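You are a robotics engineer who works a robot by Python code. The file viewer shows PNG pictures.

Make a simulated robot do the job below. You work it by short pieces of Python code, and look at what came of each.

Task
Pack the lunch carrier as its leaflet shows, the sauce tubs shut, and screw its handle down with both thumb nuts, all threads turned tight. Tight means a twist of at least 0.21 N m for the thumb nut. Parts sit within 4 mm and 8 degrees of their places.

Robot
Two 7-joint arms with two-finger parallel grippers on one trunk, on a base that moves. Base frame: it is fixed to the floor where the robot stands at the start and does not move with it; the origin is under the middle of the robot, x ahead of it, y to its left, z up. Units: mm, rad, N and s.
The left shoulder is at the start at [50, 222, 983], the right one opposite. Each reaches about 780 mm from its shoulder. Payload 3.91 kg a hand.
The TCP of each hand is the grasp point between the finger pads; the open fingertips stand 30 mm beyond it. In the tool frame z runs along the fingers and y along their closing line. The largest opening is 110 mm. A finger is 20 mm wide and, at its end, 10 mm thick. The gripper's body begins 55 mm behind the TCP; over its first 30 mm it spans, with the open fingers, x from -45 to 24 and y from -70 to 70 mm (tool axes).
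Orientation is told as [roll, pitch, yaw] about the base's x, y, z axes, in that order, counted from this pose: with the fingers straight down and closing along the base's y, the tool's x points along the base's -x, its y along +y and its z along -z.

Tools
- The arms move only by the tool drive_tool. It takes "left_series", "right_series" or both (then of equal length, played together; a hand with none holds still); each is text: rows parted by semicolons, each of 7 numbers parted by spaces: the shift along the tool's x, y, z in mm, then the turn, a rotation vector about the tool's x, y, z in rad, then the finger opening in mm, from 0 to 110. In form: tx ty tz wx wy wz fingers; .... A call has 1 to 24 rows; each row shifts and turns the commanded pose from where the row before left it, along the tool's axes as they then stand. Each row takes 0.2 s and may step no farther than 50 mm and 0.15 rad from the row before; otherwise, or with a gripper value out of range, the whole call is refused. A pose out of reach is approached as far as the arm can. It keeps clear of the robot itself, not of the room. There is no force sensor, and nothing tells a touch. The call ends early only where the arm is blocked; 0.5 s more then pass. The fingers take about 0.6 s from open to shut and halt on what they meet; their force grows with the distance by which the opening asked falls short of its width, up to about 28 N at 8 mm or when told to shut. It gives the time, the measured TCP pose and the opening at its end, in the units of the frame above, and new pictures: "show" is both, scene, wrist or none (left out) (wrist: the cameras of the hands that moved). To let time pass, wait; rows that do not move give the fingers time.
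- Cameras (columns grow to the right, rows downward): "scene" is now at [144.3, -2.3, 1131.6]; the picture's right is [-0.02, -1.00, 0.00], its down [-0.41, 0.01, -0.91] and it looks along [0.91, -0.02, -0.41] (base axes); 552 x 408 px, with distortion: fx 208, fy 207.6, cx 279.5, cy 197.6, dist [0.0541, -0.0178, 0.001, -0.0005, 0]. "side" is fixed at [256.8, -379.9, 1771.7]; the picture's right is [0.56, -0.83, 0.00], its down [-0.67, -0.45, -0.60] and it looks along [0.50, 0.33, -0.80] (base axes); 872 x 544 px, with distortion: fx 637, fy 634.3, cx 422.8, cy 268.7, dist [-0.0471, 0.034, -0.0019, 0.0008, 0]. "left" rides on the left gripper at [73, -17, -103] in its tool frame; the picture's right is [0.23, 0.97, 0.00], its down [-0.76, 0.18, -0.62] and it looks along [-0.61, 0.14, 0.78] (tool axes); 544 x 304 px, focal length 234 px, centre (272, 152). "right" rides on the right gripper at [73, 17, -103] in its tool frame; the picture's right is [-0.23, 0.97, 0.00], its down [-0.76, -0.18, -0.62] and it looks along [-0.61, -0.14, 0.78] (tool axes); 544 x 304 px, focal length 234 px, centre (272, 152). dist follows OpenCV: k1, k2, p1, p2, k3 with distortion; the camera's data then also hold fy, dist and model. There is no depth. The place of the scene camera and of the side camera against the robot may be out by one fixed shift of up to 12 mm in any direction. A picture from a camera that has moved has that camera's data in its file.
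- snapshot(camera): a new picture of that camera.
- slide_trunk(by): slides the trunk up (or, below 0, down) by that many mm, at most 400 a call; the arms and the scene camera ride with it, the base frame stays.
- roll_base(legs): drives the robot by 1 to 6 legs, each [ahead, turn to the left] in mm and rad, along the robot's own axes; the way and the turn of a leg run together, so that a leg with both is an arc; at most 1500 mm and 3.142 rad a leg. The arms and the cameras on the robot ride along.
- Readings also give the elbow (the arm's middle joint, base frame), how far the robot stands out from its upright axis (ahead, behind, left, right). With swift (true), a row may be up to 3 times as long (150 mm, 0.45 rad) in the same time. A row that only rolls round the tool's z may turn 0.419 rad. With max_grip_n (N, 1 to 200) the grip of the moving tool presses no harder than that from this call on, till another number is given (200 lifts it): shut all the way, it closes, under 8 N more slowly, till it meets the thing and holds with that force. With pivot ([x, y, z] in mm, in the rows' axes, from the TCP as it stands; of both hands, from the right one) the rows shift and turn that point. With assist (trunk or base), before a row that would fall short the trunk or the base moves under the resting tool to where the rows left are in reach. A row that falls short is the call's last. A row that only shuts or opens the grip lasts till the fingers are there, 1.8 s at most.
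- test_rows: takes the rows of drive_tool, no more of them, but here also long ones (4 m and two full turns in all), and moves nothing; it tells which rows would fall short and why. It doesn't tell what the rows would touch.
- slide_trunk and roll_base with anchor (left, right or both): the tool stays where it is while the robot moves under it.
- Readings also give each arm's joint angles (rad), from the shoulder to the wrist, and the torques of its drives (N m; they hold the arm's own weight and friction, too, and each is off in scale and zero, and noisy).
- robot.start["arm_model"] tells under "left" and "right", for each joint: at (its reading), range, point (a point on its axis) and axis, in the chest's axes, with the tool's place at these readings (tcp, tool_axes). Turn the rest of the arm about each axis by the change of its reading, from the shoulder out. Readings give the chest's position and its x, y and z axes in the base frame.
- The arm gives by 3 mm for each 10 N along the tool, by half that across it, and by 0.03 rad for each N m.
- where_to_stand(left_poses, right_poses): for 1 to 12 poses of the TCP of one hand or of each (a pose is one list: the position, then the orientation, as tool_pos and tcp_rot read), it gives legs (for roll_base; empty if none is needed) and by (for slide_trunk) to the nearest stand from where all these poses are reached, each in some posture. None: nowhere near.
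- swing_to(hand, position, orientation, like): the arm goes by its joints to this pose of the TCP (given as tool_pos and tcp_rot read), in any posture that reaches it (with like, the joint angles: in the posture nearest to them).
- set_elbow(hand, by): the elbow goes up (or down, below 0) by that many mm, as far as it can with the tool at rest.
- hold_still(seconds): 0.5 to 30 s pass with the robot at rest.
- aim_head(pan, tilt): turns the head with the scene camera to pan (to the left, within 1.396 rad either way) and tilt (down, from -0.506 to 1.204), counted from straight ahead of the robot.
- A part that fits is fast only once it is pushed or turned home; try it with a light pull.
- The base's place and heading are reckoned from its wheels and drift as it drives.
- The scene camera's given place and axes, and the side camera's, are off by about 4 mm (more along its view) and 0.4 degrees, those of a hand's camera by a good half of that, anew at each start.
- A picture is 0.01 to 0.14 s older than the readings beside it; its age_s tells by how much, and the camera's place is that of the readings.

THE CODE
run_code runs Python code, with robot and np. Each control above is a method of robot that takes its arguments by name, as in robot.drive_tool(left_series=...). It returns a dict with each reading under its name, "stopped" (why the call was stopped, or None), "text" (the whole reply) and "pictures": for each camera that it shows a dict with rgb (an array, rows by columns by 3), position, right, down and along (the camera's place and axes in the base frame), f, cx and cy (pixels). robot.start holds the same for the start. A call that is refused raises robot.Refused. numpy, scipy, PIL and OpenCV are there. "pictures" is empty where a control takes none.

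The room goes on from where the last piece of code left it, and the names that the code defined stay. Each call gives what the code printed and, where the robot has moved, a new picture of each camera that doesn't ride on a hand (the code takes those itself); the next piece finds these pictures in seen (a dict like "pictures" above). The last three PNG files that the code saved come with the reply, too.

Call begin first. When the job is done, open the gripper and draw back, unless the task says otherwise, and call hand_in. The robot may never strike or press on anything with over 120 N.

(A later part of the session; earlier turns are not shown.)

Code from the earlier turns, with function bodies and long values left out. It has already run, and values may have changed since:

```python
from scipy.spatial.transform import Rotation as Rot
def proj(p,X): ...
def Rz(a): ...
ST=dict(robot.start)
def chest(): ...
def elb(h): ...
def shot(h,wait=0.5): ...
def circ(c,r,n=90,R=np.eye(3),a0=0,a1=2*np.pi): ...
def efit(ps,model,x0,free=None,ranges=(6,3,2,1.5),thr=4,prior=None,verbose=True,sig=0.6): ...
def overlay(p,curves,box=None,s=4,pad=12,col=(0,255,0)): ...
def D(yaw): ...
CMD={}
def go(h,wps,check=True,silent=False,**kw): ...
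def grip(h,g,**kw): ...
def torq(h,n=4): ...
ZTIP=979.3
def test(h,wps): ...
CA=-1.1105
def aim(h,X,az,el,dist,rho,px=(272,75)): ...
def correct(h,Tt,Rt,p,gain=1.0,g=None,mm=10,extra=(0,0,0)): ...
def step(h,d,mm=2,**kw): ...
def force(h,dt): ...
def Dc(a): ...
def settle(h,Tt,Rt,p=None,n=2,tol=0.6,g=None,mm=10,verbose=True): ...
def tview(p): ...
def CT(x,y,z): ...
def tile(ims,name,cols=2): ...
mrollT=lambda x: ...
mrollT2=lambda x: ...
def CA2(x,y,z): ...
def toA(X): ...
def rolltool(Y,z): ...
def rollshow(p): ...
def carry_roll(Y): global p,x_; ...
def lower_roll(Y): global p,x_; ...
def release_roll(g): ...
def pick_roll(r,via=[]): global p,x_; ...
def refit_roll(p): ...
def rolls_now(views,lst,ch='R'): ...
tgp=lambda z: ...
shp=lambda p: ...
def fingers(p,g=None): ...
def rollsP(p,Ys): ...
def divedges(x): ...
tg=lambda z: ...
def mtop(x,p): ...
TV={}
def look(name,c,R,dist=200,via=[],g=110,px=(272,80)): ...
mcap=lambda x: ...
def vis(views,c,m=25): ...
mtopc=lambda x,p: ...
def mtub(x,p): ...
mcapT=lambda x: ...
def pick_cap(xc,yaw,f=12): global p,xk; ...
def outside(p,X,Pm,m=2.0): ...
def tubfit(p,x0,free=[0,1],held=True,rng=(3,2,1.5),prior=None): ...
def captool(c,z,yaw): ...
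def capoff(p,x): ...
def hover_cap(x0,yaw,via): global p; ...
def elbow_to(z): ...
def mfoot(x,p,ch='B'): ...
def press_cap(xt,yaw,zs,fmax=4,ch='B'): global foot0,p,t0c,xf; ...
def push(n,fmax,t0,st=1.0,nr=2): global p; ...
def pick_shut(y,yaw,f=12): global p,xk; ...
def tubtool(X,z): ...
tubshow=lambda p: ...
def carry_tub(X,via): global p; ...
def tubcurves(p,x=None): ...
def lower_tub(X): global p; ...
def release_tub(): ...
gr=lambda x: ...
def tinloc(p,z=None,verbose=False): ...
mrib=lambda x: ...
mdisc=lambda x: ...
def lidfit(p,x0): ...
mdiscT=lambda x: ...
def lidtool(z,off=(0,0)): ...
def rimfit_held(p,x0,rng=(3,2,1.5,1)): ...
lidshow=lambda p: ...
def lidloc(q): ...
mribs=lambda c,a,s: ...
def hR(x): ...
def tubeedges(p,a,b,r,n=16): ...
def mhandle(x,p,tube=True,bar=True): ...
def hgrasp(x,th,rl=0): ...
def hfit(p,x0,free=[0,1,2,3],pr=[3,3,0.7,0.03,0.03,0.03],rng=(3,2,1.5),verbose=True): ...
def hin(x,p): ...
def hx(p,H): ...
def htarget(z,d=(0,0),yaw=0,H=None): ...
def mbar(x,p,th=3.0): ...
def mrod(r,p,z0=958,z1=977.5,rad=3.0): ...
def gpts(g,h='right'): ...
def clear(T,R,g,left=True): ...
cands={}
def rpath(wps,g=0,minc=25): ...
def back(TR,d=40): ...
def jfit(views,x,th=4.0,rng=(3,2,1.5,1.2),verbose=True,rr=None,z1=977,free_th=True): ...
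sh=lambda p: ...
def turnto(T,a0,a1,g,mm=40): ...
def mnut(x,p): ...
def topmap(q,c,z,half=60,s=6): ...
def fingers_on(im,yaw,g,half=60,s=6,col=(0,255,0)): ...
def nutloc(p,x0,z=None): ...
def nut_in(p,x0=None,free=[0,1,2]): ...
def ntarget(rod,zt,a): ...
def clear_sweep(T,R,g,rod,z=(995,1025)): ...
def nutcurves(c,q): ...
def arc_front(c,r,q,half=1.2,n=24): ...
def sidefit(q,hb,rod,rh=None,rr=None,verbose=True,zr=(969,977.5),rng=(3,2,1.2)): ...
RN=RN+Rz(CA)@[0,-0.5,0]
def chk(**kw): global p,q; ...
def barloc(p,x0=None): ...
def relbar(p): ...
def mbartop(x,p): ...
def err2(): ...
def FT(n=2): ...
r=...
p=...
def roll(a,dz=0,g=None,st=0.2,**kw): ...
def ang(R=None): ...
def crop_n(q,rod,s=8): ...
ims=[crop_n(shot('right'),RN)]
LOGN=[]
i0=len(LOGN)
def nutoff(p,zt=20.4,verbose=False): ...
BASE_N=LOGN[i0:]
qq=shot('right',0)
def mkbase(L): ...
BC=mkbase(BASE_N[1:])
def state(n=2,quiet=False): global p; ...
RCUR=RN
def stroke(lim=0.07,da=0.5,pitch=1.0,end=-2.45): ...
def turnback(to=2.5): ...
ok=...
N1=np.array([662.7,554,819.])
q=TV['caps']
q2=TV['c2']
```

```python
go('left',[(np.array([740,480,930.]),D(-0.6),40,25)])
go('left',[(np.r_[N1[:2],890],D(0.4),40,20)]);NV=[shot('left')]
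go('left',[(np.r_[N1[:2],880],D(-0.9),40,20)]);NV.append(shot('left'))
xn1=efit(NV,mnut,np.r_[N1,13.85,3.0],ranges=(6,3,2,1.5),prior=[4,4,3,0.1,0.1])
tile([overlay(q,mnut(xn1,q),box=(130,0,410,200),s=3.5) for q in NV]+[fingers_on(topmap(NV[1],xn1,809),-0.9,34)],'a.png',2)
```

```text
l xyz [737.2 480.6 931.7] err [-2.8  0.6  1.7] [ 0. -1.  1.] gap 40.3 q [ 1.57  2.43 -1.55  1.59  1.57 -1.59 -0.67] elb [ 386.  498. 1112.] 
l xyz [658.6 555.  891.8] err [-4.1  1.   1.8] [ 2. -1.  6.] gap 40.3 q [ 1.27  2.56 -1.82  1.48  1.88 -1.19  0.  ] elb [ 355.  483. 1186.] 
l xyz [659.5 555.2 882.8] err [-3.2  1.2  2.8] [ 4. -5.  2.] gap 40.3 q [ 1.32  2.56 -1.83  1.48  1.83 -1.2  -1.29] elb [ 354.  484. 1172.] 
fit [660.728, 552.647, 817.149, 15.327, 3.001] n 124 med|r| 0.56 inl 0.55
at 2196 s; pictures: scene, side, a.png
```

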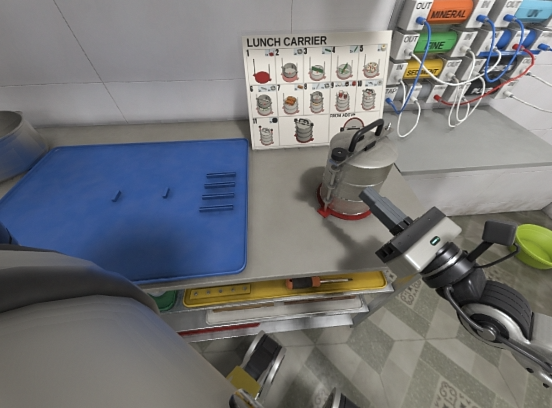

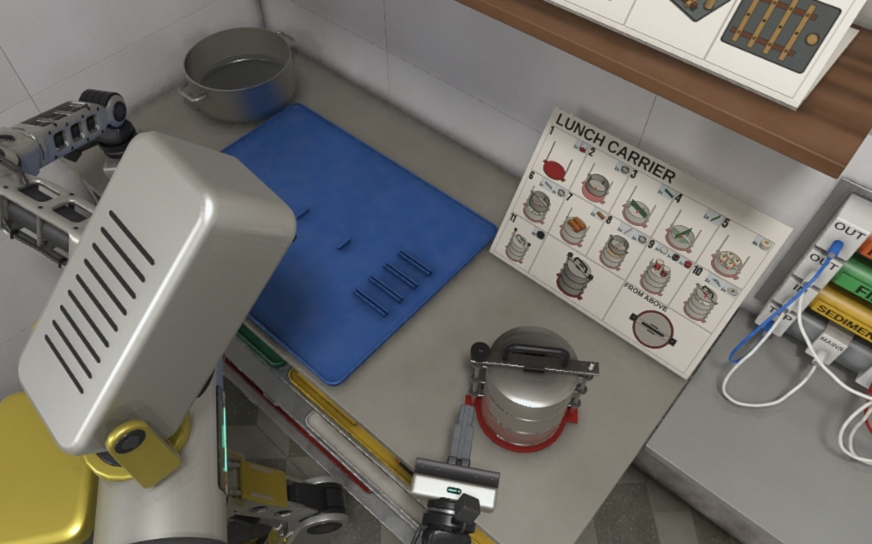

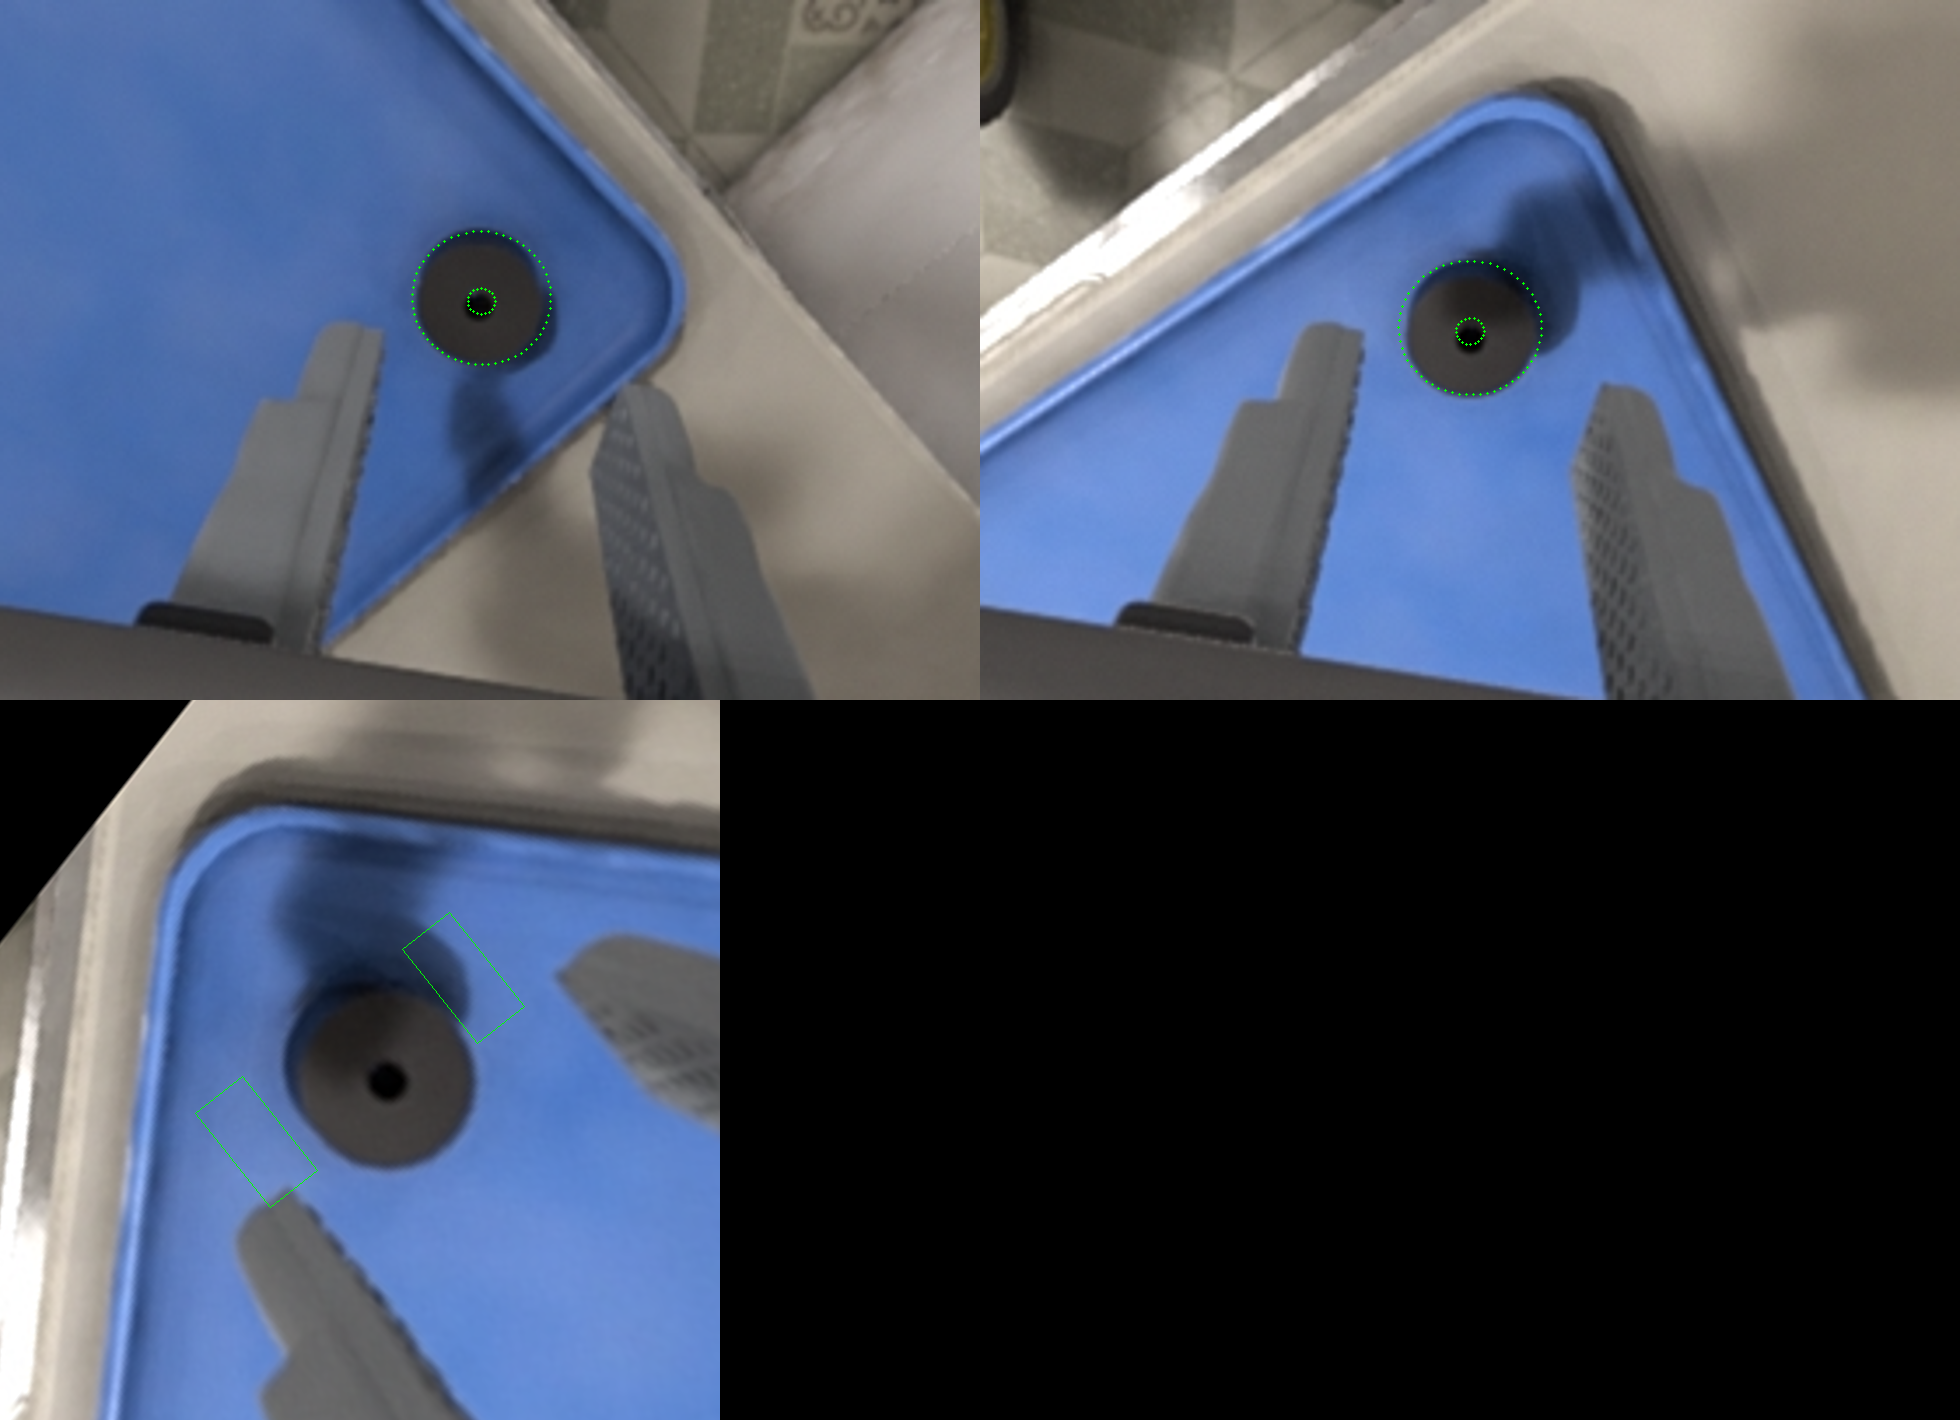

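```python
def mnut2(x,p,sg=1):
    d=p['position']-x[:3];a=np.arctan2(d[1],d[0])
    return [(*circ(x[:3],x[3],40,a0=a+1.6,a1=a+2*np.pi-1.6),'gray',0),(*circ(x[:3]-[0,0,sg*x[5]],x[3],30,a0=a-1.3,a1=a+1.3),'gray',0),(*circ(x[:3],x[4],20),'gray',-1)]
xn1=efit(NV,mnut2,np.r_[xn1[:2],818,13.9,3.0,9.5],ranges=(3,2,1.5),prior=[4,4,3,0.2,0.1,1])
def nutloc2(p,x0): return efit([p],mnut2,x0,free=[0,1],ranges=(3,2,1.5),verbose=False)
Rn=D(-0.9);y=xn1.copy()
go('left',[(np.r_[y[:2],858],Rn,34,10)])
p=settle('left',np.r_[y[:2],858],Rn,n=1);y=nutloc2(p,y);print('nut-tool',y[:3]-p['T'])
t0=torq('left',3)
for dz in(32,27,23,20.3):
    correct('left',y[:3]+[0,0,dz],Rn,p,gain=1 if dz>25 else 0.8,mm=3);p=shot('left');y=nutloc2(p,y);F=force('left',torq('left',2)-t0);print('nut-tool',(y[:3]-p['T']).round(1),F.round(1))
    if F[2]>3: break
tile([overlay(p,mnut2(y,p),box=(170,40,370,200),s=6)],'a.png',2)
```

```text
fit [661.226, 552.269, 820.067, 13.661, 2.975, 10.106] n 175 med|r| 0.10 inl 0.95
l xyz [658.2 553.6 860.1] err [-3.   1.3  2.1] [ 4. -5.  4.] gap 34.3 q [ 1.35  2.55 -1.89  1.48  1.81 -1.16 -1.28] elb [ 355.  486. 1162.] 
settled, lacks [-0.13  1.07 -0.68] [ 1.3 -2.7  2.6]
nut-tool [  0.63   0.65 -38.61]
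nut-tool [ -0.6  -0.1 -31.7] [-0.   0.1  0.3]
nut-tool [  0.2   0.1 -26.7] [-0.2 -0.3  0.3]
nut-tool [  0.3   0.8 -23.7] [-0.2 -0.1  0.5]
nut-tool [ -0.1  -0.3 -21.2] [-0.2 -0.   0.5]
at 2209 s; pictures: scene, side, a.png
```

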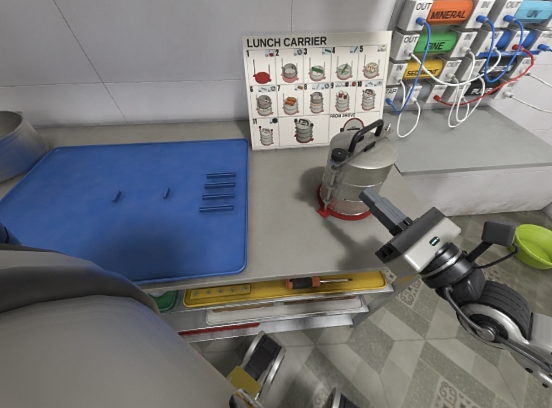

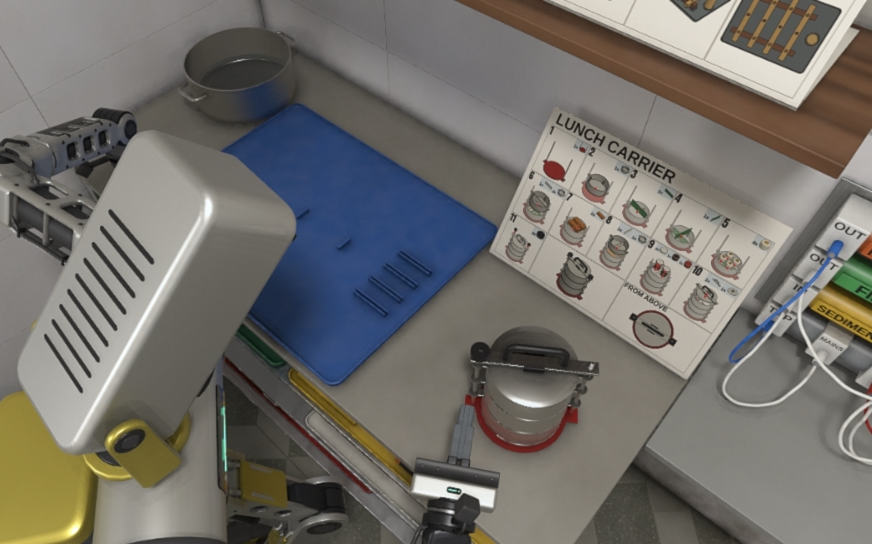

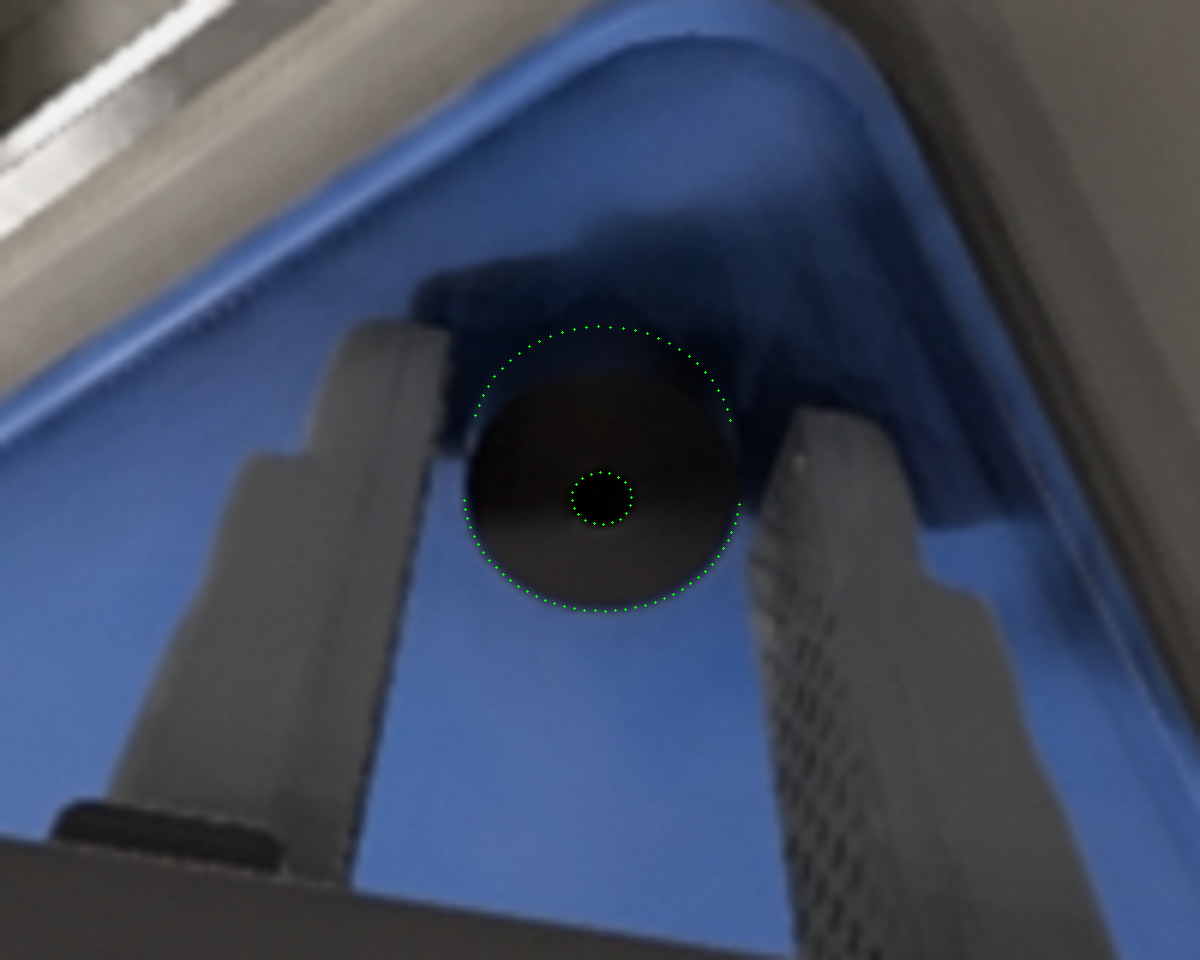

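```python
step('left',[0,0,-1.6],1);p=shot('left');y=nutloc2(p,y);print('nut-tool',(y[:3]-p['T']).round(1),force('left',torq('left',2)-t0).round(1))
zin=p['T'][2]-y[2]
grip('left',0,max_grip_n=12);grip('left',0,max_grip_n=200)
step('left',[0,0,10],3);step('left',[0,0,50],15)
pb=shot('left');print(pb['gap'])
def mnutT(x,p): return mnut2(x,p,-1)
ib=efit([tview(pb)],mnutT,np.r_[0,0,zin,xn1[3:]],free=[0,1],ranges=(3,2,1.5))
ib3=efit([tview(pb)],mnutT,ib,free=[0,1,2],ranges=(2,1.5))
go('left',[(np.array([740,480,930.]),D(-0.6),None,25),(np.array([800,380,940.]),D(-0.6),None,25)])
if elb('left')[2]>1150: elbow_to(1120)
pc=shot('left');ic=efit([tview(pc)],mnutT,ib,free=[0,1],ranges=(3,2,1.5))
tile([overlay(tview(pb),mnutT(ib,tview(pb)),box=(200,60,340,180),s=6),overlay(tview(pc),mnutT(ic,tview(pc)),box=(200,60,340,180),s=6)],'a.png',2)
```

```text
nut-tool [ -0.4  -0.1 -19.5] [ 0.  -0.1  0.3]
gap 25.8 
gap 25.7 
25.2
fit [-0.128, 0.019, 19.514, 13.661, 2.975, 10.106] n 48 med|r| 0.27 inl 0.90
fit [-0.836, 0.117, 20.803, 13.661, 2.975, 10.106] n 49 med|r| 0.01 inl 0.90
l xyz [796.9 381.6 941.7] err [-3.1  1.6  1.7] [5. 2. 1.] gap 25.2 q [ 1.    2.26 -1.39  1.71  1.89 -1.26 -0.4 ] elb [ 460.  483. 1214.] 
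None [1.513, 2.22, -1.51, 1.712, 1.604, -1.581, -0.34] [ 450.  499. 1126.]
fit [-0.049, -0.332, 19.514, 13.661, 2.975, 10.106] n 52 med|r| 0.35 inl 0.81
at 2220 s; pictures: scene, side, a.png
```

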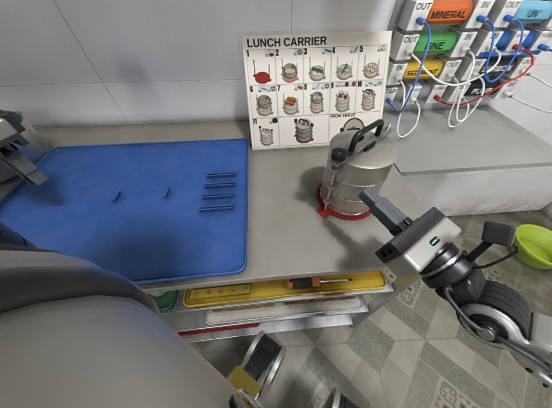

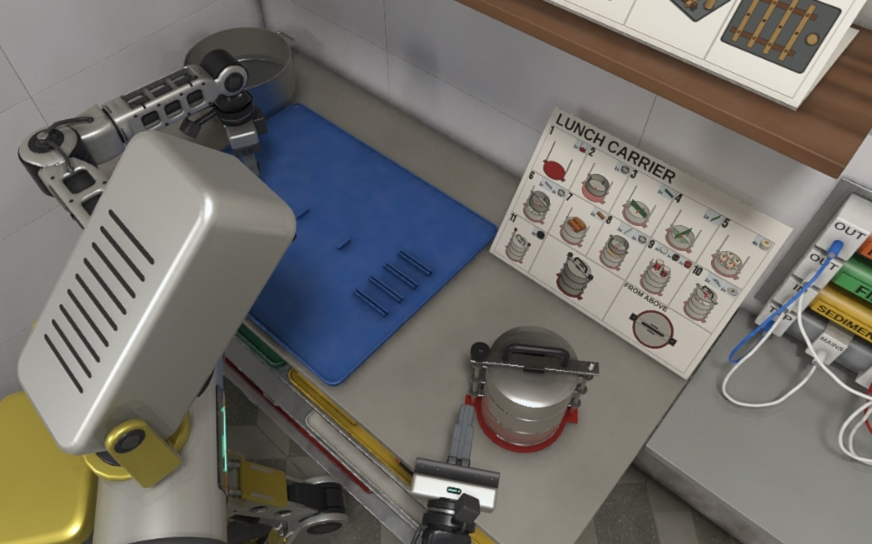

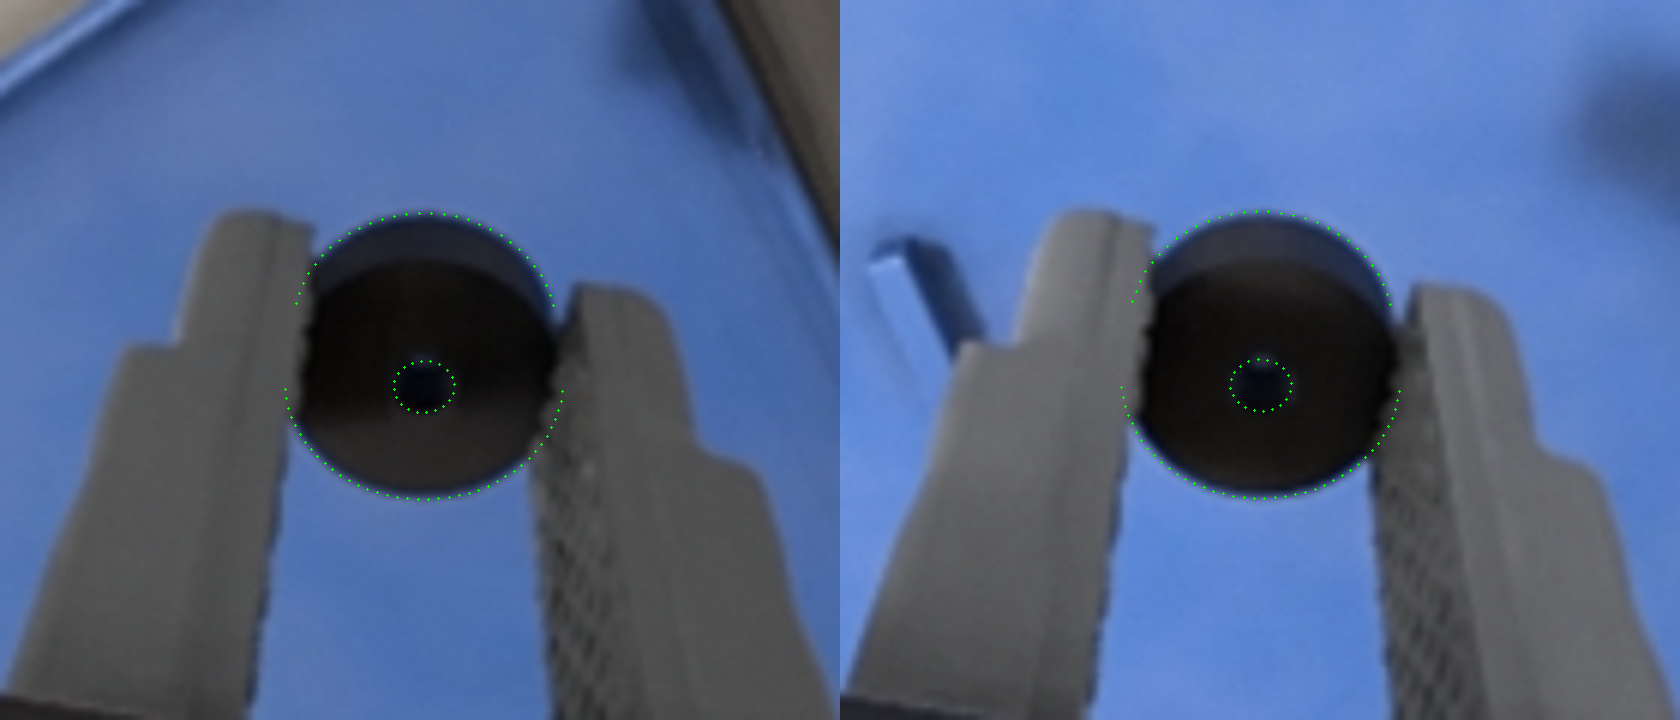

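```python
NIN=np.array([-0.6,0,20.4]);RF=CT(79.1,0.2,ZTIP);RCUR=RF
for nm,az,el in [('wf',-1.5,0.1),('wf2',-1.05,0.25),('wf3',-1.1,0.12)]:
    for dist in range(180,280,5):
        T,R=aim('right',CT(79,0,975),CA+az,el,dist,0,(272,50));c=clear(T,R,0,left=False)
        if c[0]>=30 and clear_sweep(T,R,0,RF)>=38: break
    cands[nm]=(T,R);print(nm,dist,T.round(),c,clear_sweep(T,R,0,RF),test('right',[(T,R,0)])[:130])
rpath([back(cands['w'],30),back(cands['m'],30),back(cands['wf'],20),cands['wf']])
go('left',[(np.array([780,200,1020.]),D(-0.8),None,30),(np.array([740,-60,1080.]),Dc(0),None,30),(CT(0,0,1075),Dc(0.8),None,25),(np.r_[RF[:2],1055],Dc(1.6),None,25),(np.r_[RF[:2],1055],Dc(2.3),None,25)])
p=settle('left',*ntarget(RF,1050,2.3),n=1);pF0=p
q=shot('right',0)
u=proj(p,RF)[0]
tile([overlay(p,[circ(RF,1.8,10)],box=(int(u[0]-50),int(u[1]-40),int(u[0]+50),int(u[1]+40)),s=9),overlay(q,mrod(RF,q,966,978,2.5),box=(210,0,330,90),s=8)],'a.png',2)
```

```text
wf 220 [ 643. -386.  941.] (31, 999, 856) 48 every row is in reach
wf2 210 [ 676. -420.  955.] (52, 999, 909) 39 right hand would fall short: row 1 (row 1: the arm is stretched; short by 5.0 mm and 0.017 rad; the last pose is in reach with the
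wf3 210 [ 674. -413.  942.] (45, 999, 862) 39 right hand would fall short: row 1 (row 1: the arm is stretched; short by 4.0 mm and 0.017 rad; the last pose is in reach with the
clearance [ 31 549 844]
r xyz [ 644.  -384.2  940.1] err [ 1.   1.8 -1.2] [ 4. -5. -6.] gap 0.0 q [ 1.35  0.59 -1.94  1.33 -2.29 -0.8   0.57] elb [ 289. -424. 1054.] 
l xyz [ 745.3 -337.7 1053.9] err [ 3.2  2.  -1.1] [2. 2. 5.] gap 25.2 q [ 1.84  0.   -1.69  0.54  1.81 -1.74  2.52] elb [ 656.   20. 1191.] 
settled, lacks [-0.8   0.76 -0.16] [ 0.1 -1.2 -0.9]
at 2233 s; pictures: scene, side, a.png
```

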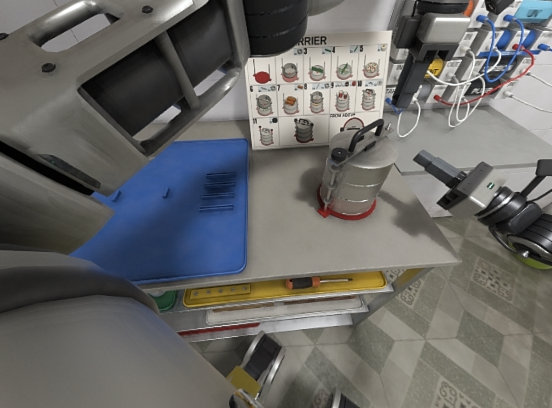

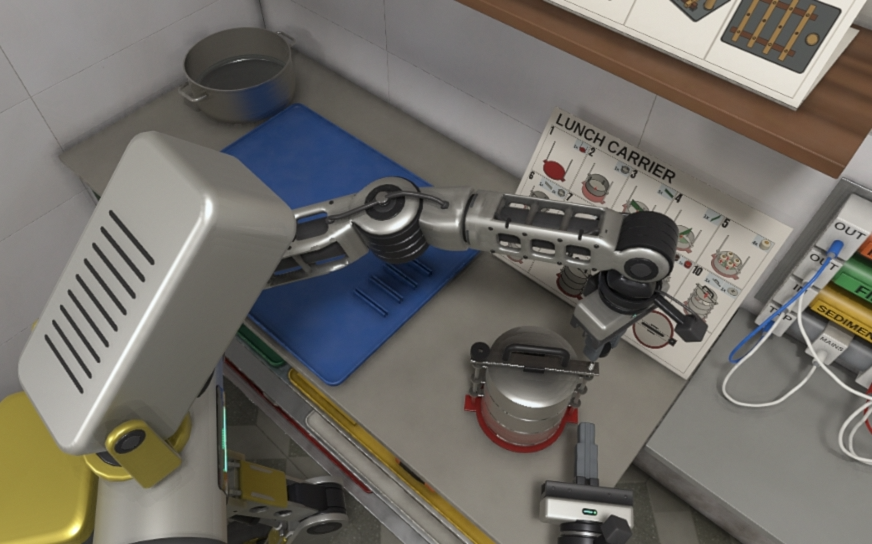

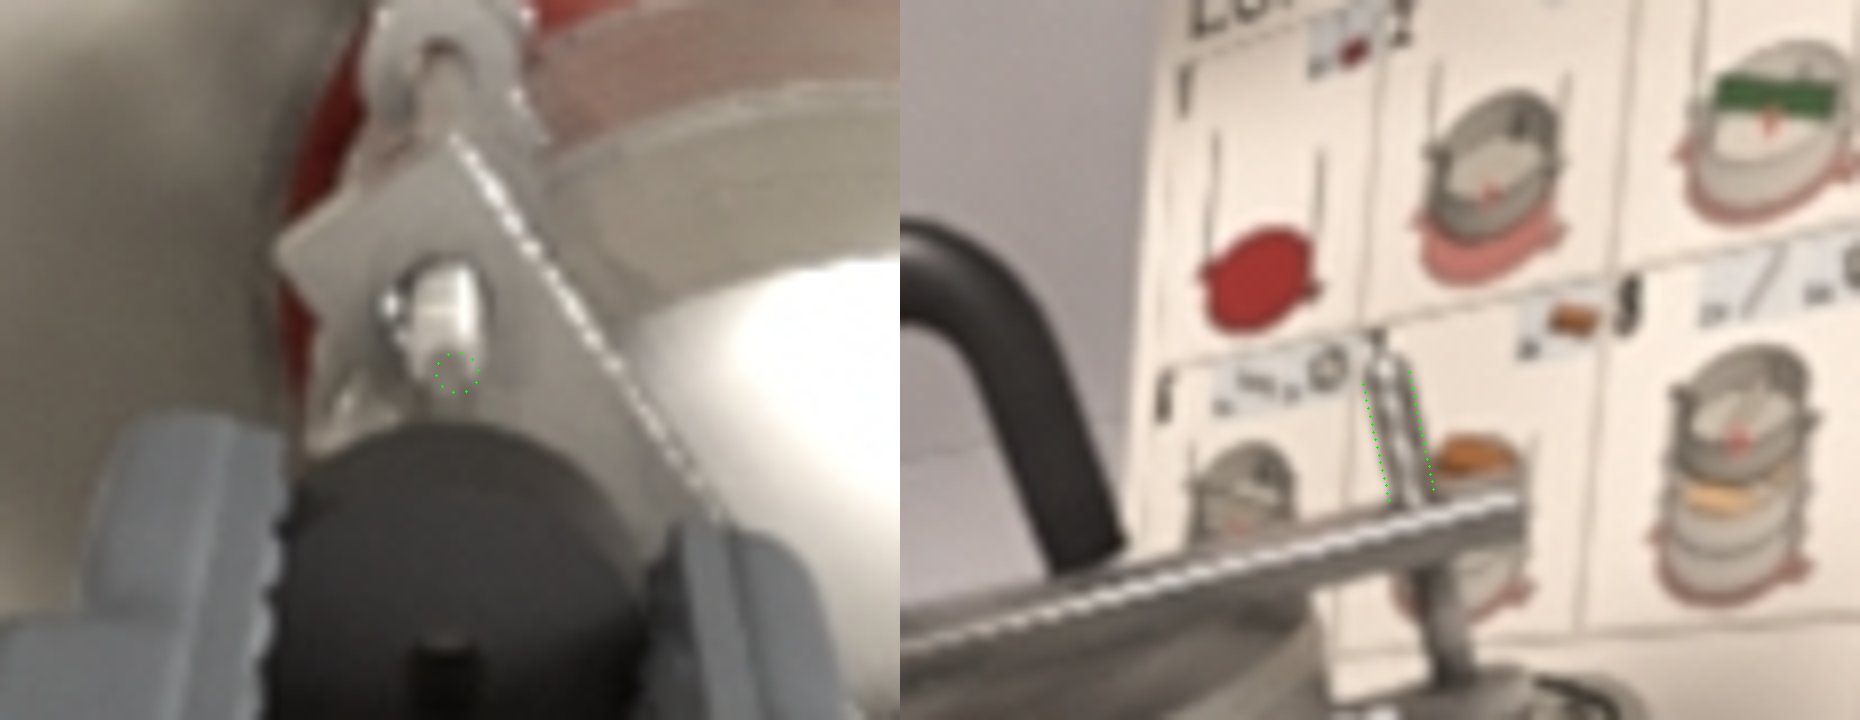

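```python
RF=CT(79.5,0.5,ZTIP);RCUR=RF
xb0=barloc(pF0);RODB=Rz(-CA)@(CT(79.1+0.63,0.2+0.57,965)-xb0[:3]);print('rod in bar',RODB)
Tt,Rt=ntarget(RF,1017.5,2.3)
go('left',[(CMD['left'][0]+(Tt-p['T'])+[0,0,4],None,None,6)]);p=shot('left')
correct('left',Tt,Rt,p,gain=0.7,mm=2)
def chkF(zr=(967,977.5)):
    global p,q,r
    p=shot('left');q=shot('right',0);hb=p['T']+p['R']@(NIN+[0,0,14.5]);r=sidefit(q,hb,RF,rh=7.65,rr=2.47,zr=zr,rng=(2,1.5,1.2))
    e1=Rz(-CA)@(hb-RF);e2=Rz(-CA)@(hb-barloc(p)[:3])-RODB;print('   pose',e1.round(2),'by bar',e2[:2].round(2));return e1,e2
chkF()
u=proj(q,RF)[0];b=(int(u[0]-45),max(0,int(u[1]-40)),int(u[0]+45),int(u[1]+35));tile([overlay(q,r[4],box=b,s=10),overlay(p,mbartop(barloc(p),p),box=(170,20,370,180),s=5)],'a.png')
```

```text
rod in bar [78.85 -0.14  0.  ]
l xyz [ 741.3 -339.7 1023. ] err [3.1 1.  0.3] [-0.  4.  1.] gap 25.2 q [ 1.78  0.05 -1.68  0.66  1.78 -1.68  2.58] elb [ 668.   25. 1177.] 
dir [1.   0.06 0.  ] hub-rod -0.93 hub [ 0.34 -1.    7.65] rod [-0.17  2.36]
   pose [-1.47  0.45  4.99] by bar [-1.53 -0.53]
at 2236 s; pictures: scene, side, a.png
```

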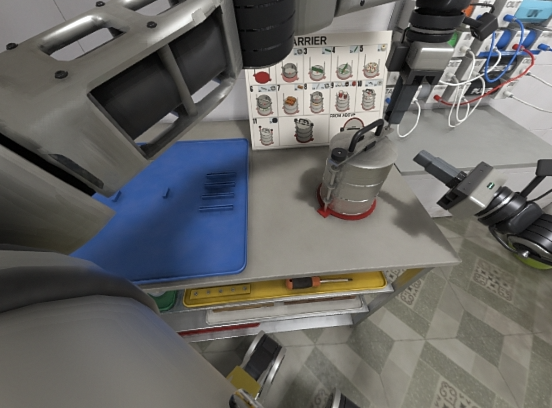

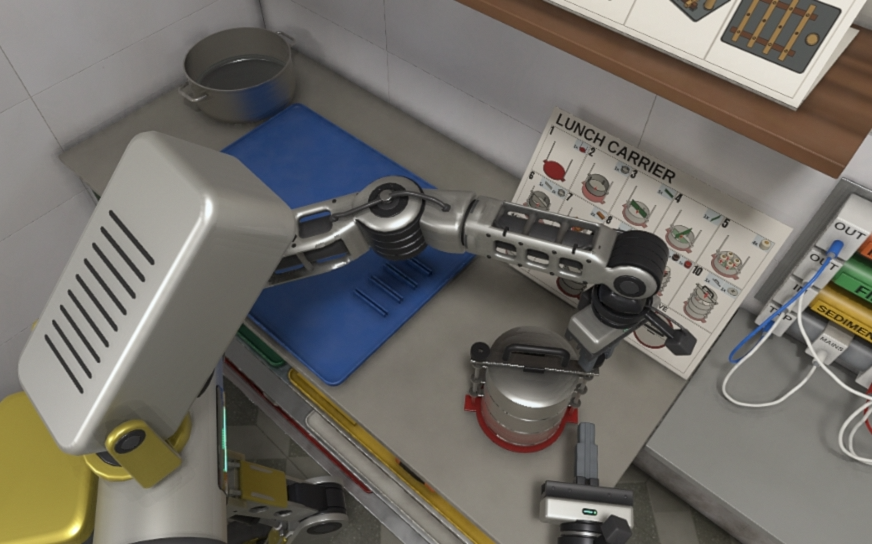

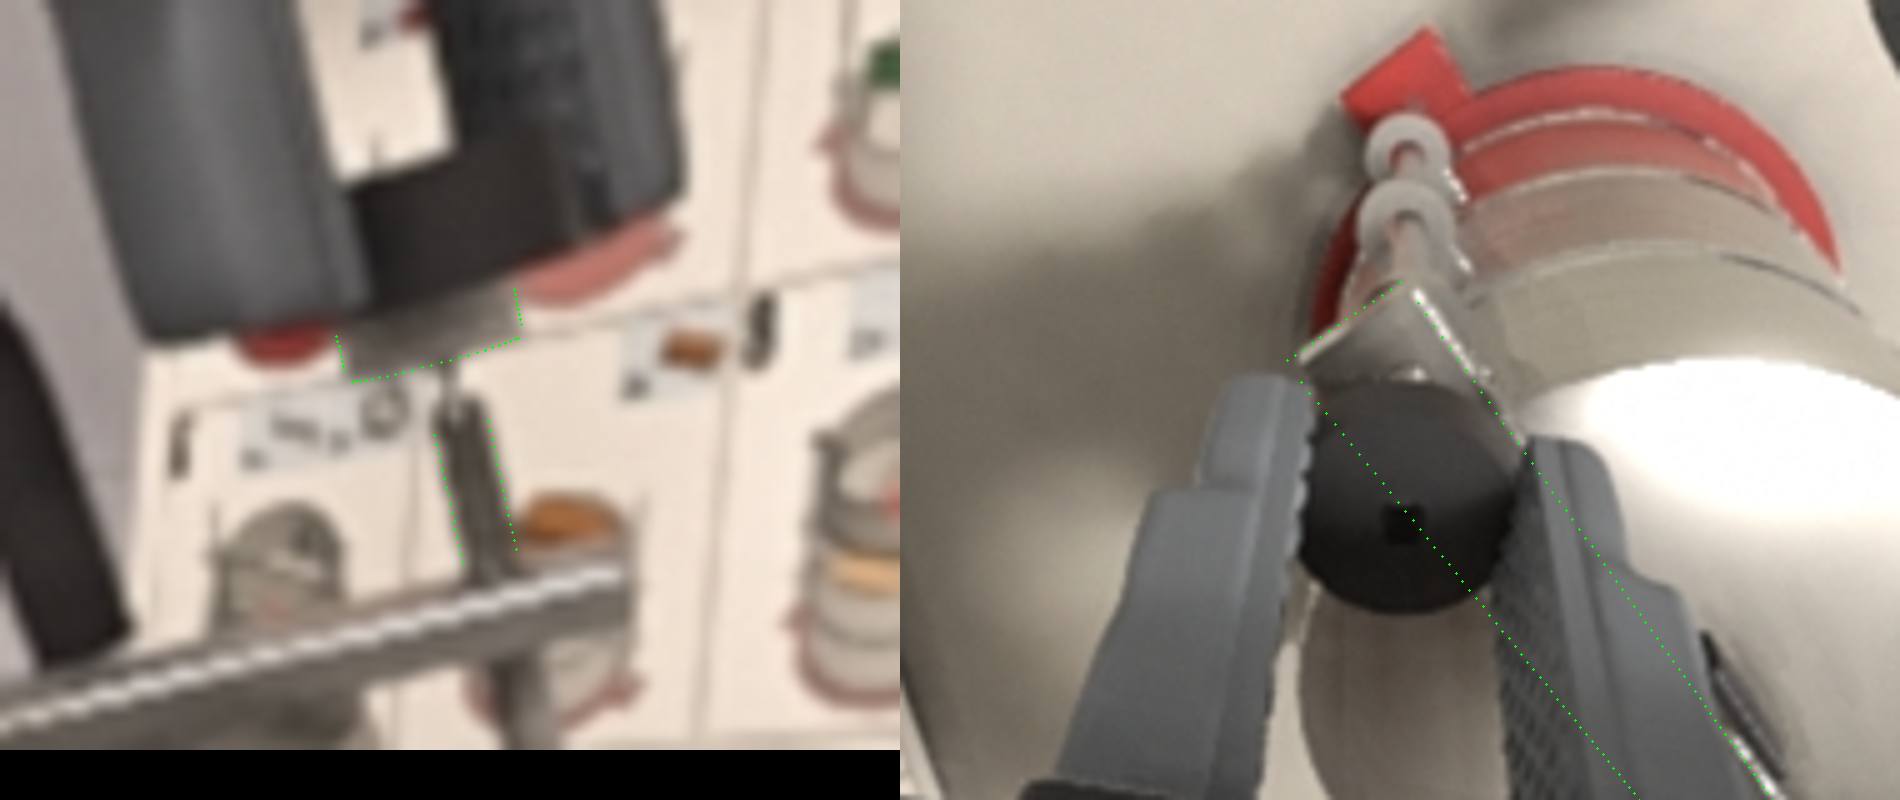

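```python
step('left',Rz(CA)@[0.7,0,-1.5],1);e1,e2=chkF()
t0=torq('left',4)
for i in range(3):
    e=np.array([r[0],0.5*(e1[1]+e2[1])])
    step('left',Rz(CA)@np.r_[-np.clip(e,-1.2,1.2)*0.4,-0.7],1);e1,e2=chkF(zr=(967,975));F,dt=FT();print('   F',(Rz(-CA)@F).round(1))
    if F[2]>2: break
def lower(n,fz=3):
    global p
    for i in range(n):
        F,dt=FT();Fl=np.linalg.norm(F[:2])
        d=np.r_[np.clip(F[:2]*0.15,-0.5,0.5)*(Fl>0.8),-0.7 if (Fl<1.5 and F[2]<fz) else 0]
        p=shot('left',0);print('F',(Rz(-CA)@F).round(1),'cmd z %.1f'%CMD['left'][0][2],'hub',(Rz(-CA)@(p['T']+p['R']@(NIN+[0,0,14.5])-RCUR*[1,1,0])).round(1))
        if F[2]>fz and Fl<1.5: return True
        step('left',d,1)
    return False
print(lower(22,2.5))
q=shot('right',0);tile([overlay(q,[],box=b,s=10),overlay(p,[],box=(170,20,370,180),s=5)],'a.png')
```

```text
dir [1.   0.07 0.  ] hub-rod 0.39 hub [-0.45 -0.83  7.65] rod [-0.1   2.37]
   pose [ 0.74 -0.01  3.33] by bar [-0.25 -0.81]
dir [1.   0.07 0.  ] hub-rod 0.45 hub [-0.86  0.12  7.65] rod [-0.12  2.39]
   pose [1.19 0.03 1.36] by bar [-0.59 -0.4 ]
   F [-0.1 -0.1  0. ]
dir [1.   0.06 0.  ] hub-rod -0.26 hub [-0.42 -0.65  7.65] rod [-0.13  2.36]
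   pose [-0.07  1.32  1.43] by bar [-1.12 -0.09]
   F [ 0.3 -0.1  1.4]
dir [1.   0.07 0.  ] hub-rod 0.02 hub [-0.48 -1.06  7.65] rod [-0.11  2.46]
   pose [ 0.41 -0.39  0.47] by bar [-0.55 -1.14]
   F [-0.  -1.4  0. ]
F [-0.  -1.4 -0.1] cmd z 1015.3 hub [  0.4  -0.3 979.9]
F [-0.1 -1.3 -0. ] cmd z 1014.6 hub [  0.4  -0.3 979.9]
F [ 0.  -0.4  0.2] cmd z 1013.9 hub [  0.3   0.3 978.6]
F [-0.  -0.1 -0. ] cmd z 1013.2 hub [  0.4  -0.  977.1]
F [-0.  -0.1  0.1] cmd z 1012.5 hub [  0.4   0.  977.1]
F [ 0.1 -0.  -0.1] cmd z 1011.8 hub [  0.5  -0.1 977.2]
F [-0.1  0.1 -0.2] cmd z 1011.1 hub [ -0.    0.1 976.1]
F [ 0.1  0.1 -0.2] cmd z 1010.4 hub [  0.4   0.3 974.8]
F [ 0.1  0.1 -0.2] cmd z 1009.7 hub [ -0.3   0.2 974. ]
F [-0.1  0.  -0. ] cmd z 1009.0 hub [ -0.3   0.2 974.1]
F [-0.1 -0.1 -0.3] cmd z 1008.3 hub [  0.4  -0.2 972.5]
F [ 0.  -0.2 -0.1] cmd z 1007.6 hub [  0.3  -0.6 972.1]
F [ 0.   0.2 -0.1] cmd z 1006.9 hub [  0.4  -0.6 972.1]
F [ 0.1 -0.4  0. ] cmd z 1006.2 hub [  0.9  -1.  970.6]
F [ 0.  -0.3 -0.3] cmd z 1005.5 hub [  0.9  -1.  970.6]
F [ 3.  -1.   0.2] cmd z 1004.8 hub [  1.    0.2 968.8]
F [0.9 0.1 0.2] cmd z 1004.8 hub [  1.    0.2 968.8]
F [0.9 0.3 2.5] cmd z 1004.1 hub [  1.    0.2 968.8]
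True
at 2270 s; pictures: scene, side, a.png
```

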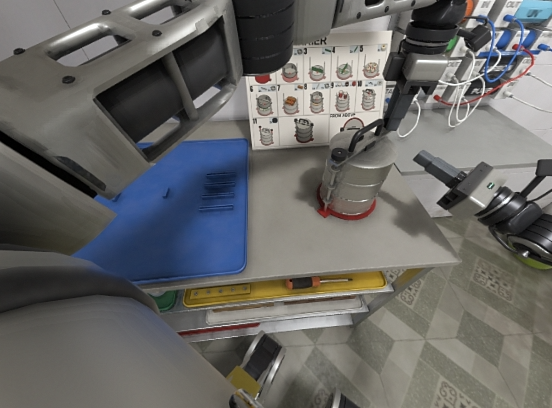

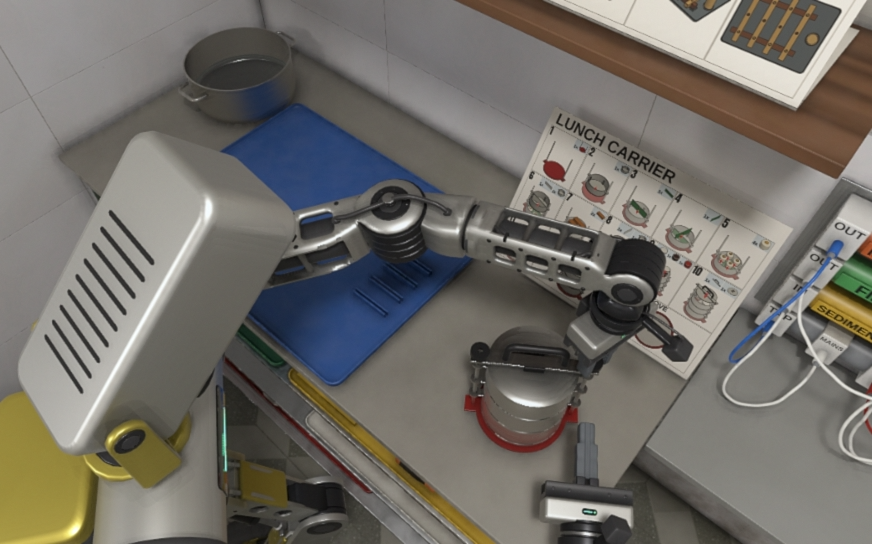

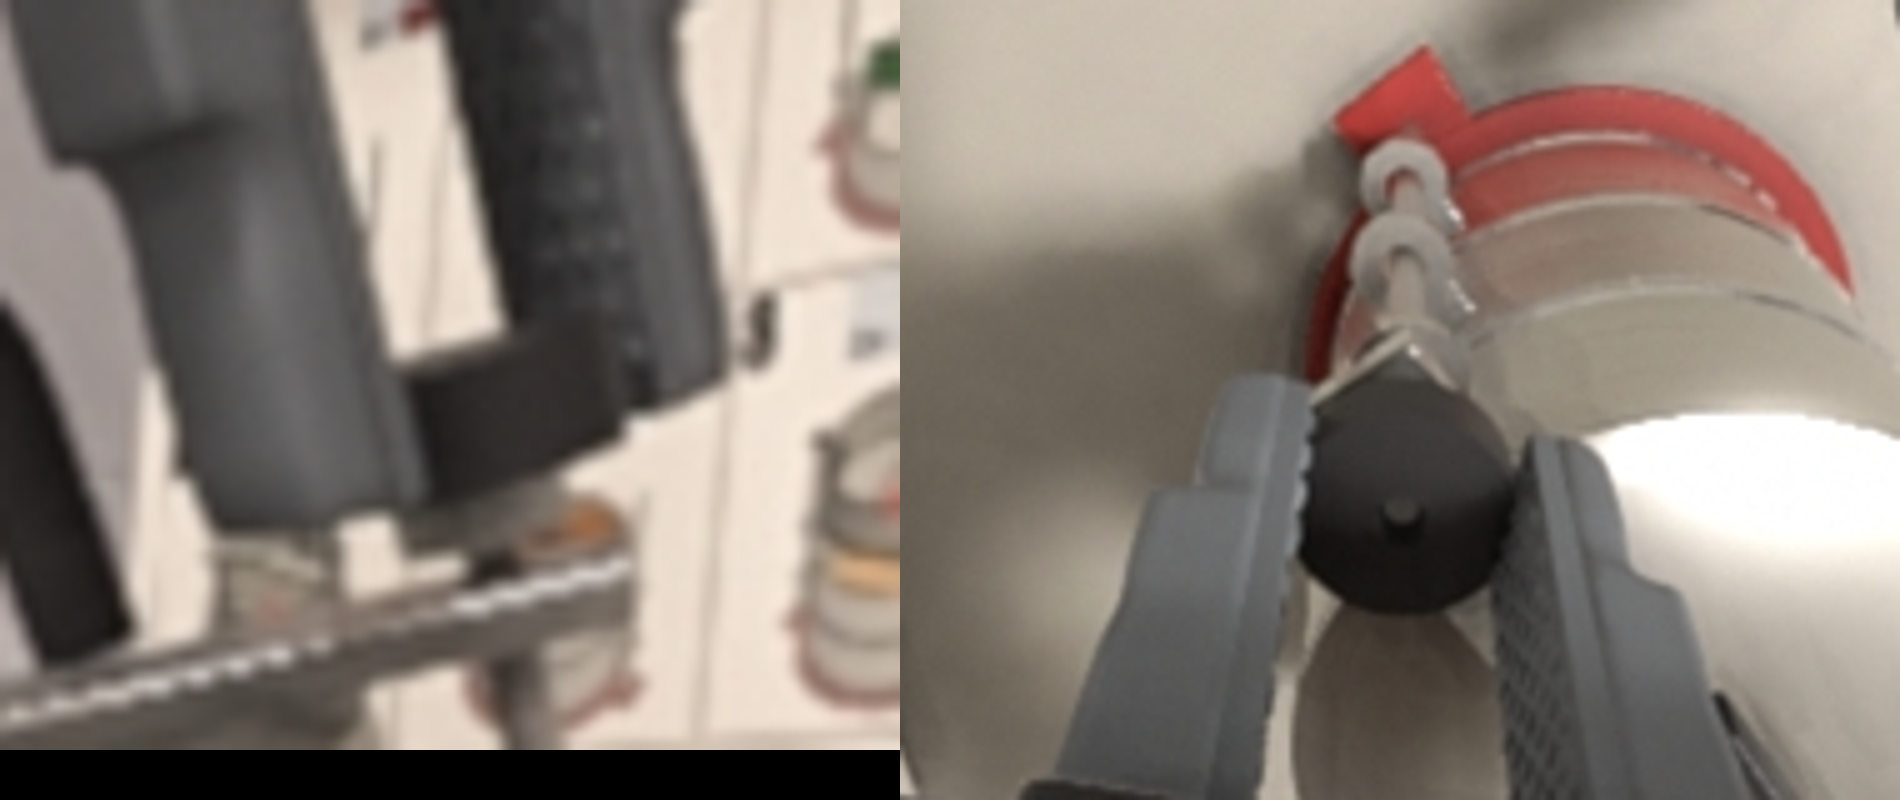

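```python
BC_N=BC.copy();BC=np.array([t0,0*t0,0*t0])
step('left',[0,0,-0.3],1)
imsF=[crop_n(shot('right',0),RF)]
F,dt=state()
while ang()>-2.4:
    d=min(0.5,ang()+2.45);roll(-d,d*1.2/2/np.pi);F,dt=state()
    if abs(dt[6])>0.15 or np.linalg.norm(F)>9: break
imsF.append(crop_n(shot('right',0),RF));tile(imsF,'a.png',3)
```

```text
q7 2.60 F [1.1 0.4 2.6] t7 -0.005 lag 0.005 cmd z 1003.8 tcp [   1.2   -0.4 1003.7] gap 25.2
q7 2.09 F [-4.3  0.9  2.6] t7 -0.010 lag 0.001 cmd z 1003.7 tcp [   0.5   -0.3 1003.6] gap 25.2
q7 1.59 F [-4.2  0.8  2.3] t7 -0.015 lag 0.001 cmd z 1003.6 tcp [   0.6   -1.1 1003.7] gap 25.2
q7 1.09 F [-4.   1.1  2.3] t7 -0.040 lag -0.002 cmd z 1003.5 tcp [   1.2   -0.8 1003.8] gap 25.2
q7 0.59 F [-0.7  1.3  2.8] t7 0.020 lag -0.000 cmd z 1003.4 tcp [   0.5   -0.3 1003.8] gap 25.2
q7 0.10 F [-1.9  2.5  2.5] t7 -0.010 lag 0.002 cmd z 1003.3 tcp [  -0.9    0.2 1004.7] gap 25.2
q7 -0.41 F [-1.8  2.3  2.3] t7 -0.015 lag 0.003 cmd z 1003.2 tcp [  -0.2    0.8 1003.7] gap 25.2
q7 -0.91 F [-0.   3.7  1.1] t7 -0.025 lag 0.002 cmd z 1003.1 tcp [   0.9   -0.8 1003.3] gap 25.2
q7 -1.42 F [1.3 0.7 0.1] t7 0.020 lag 0.003 cmd z 1003.0 tcp [   1.3   -0.1 1004.2] gap 25.2
q7 -1.91 F [4.  1.8 0.5] t7 -0.055 lag 0.006 cmd z 1002.9 tcp [   1.6   -0.8 1003.9] gap 25.2
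q7 -2.41 F [5.7 0.6 1. ] t7 -0.015 lag 0.002 cmd z 1002.8 tcp [   1.4   -0.9 1002.9] gap 25.2
at 2291 s; pictures: scene, side, a.png
```

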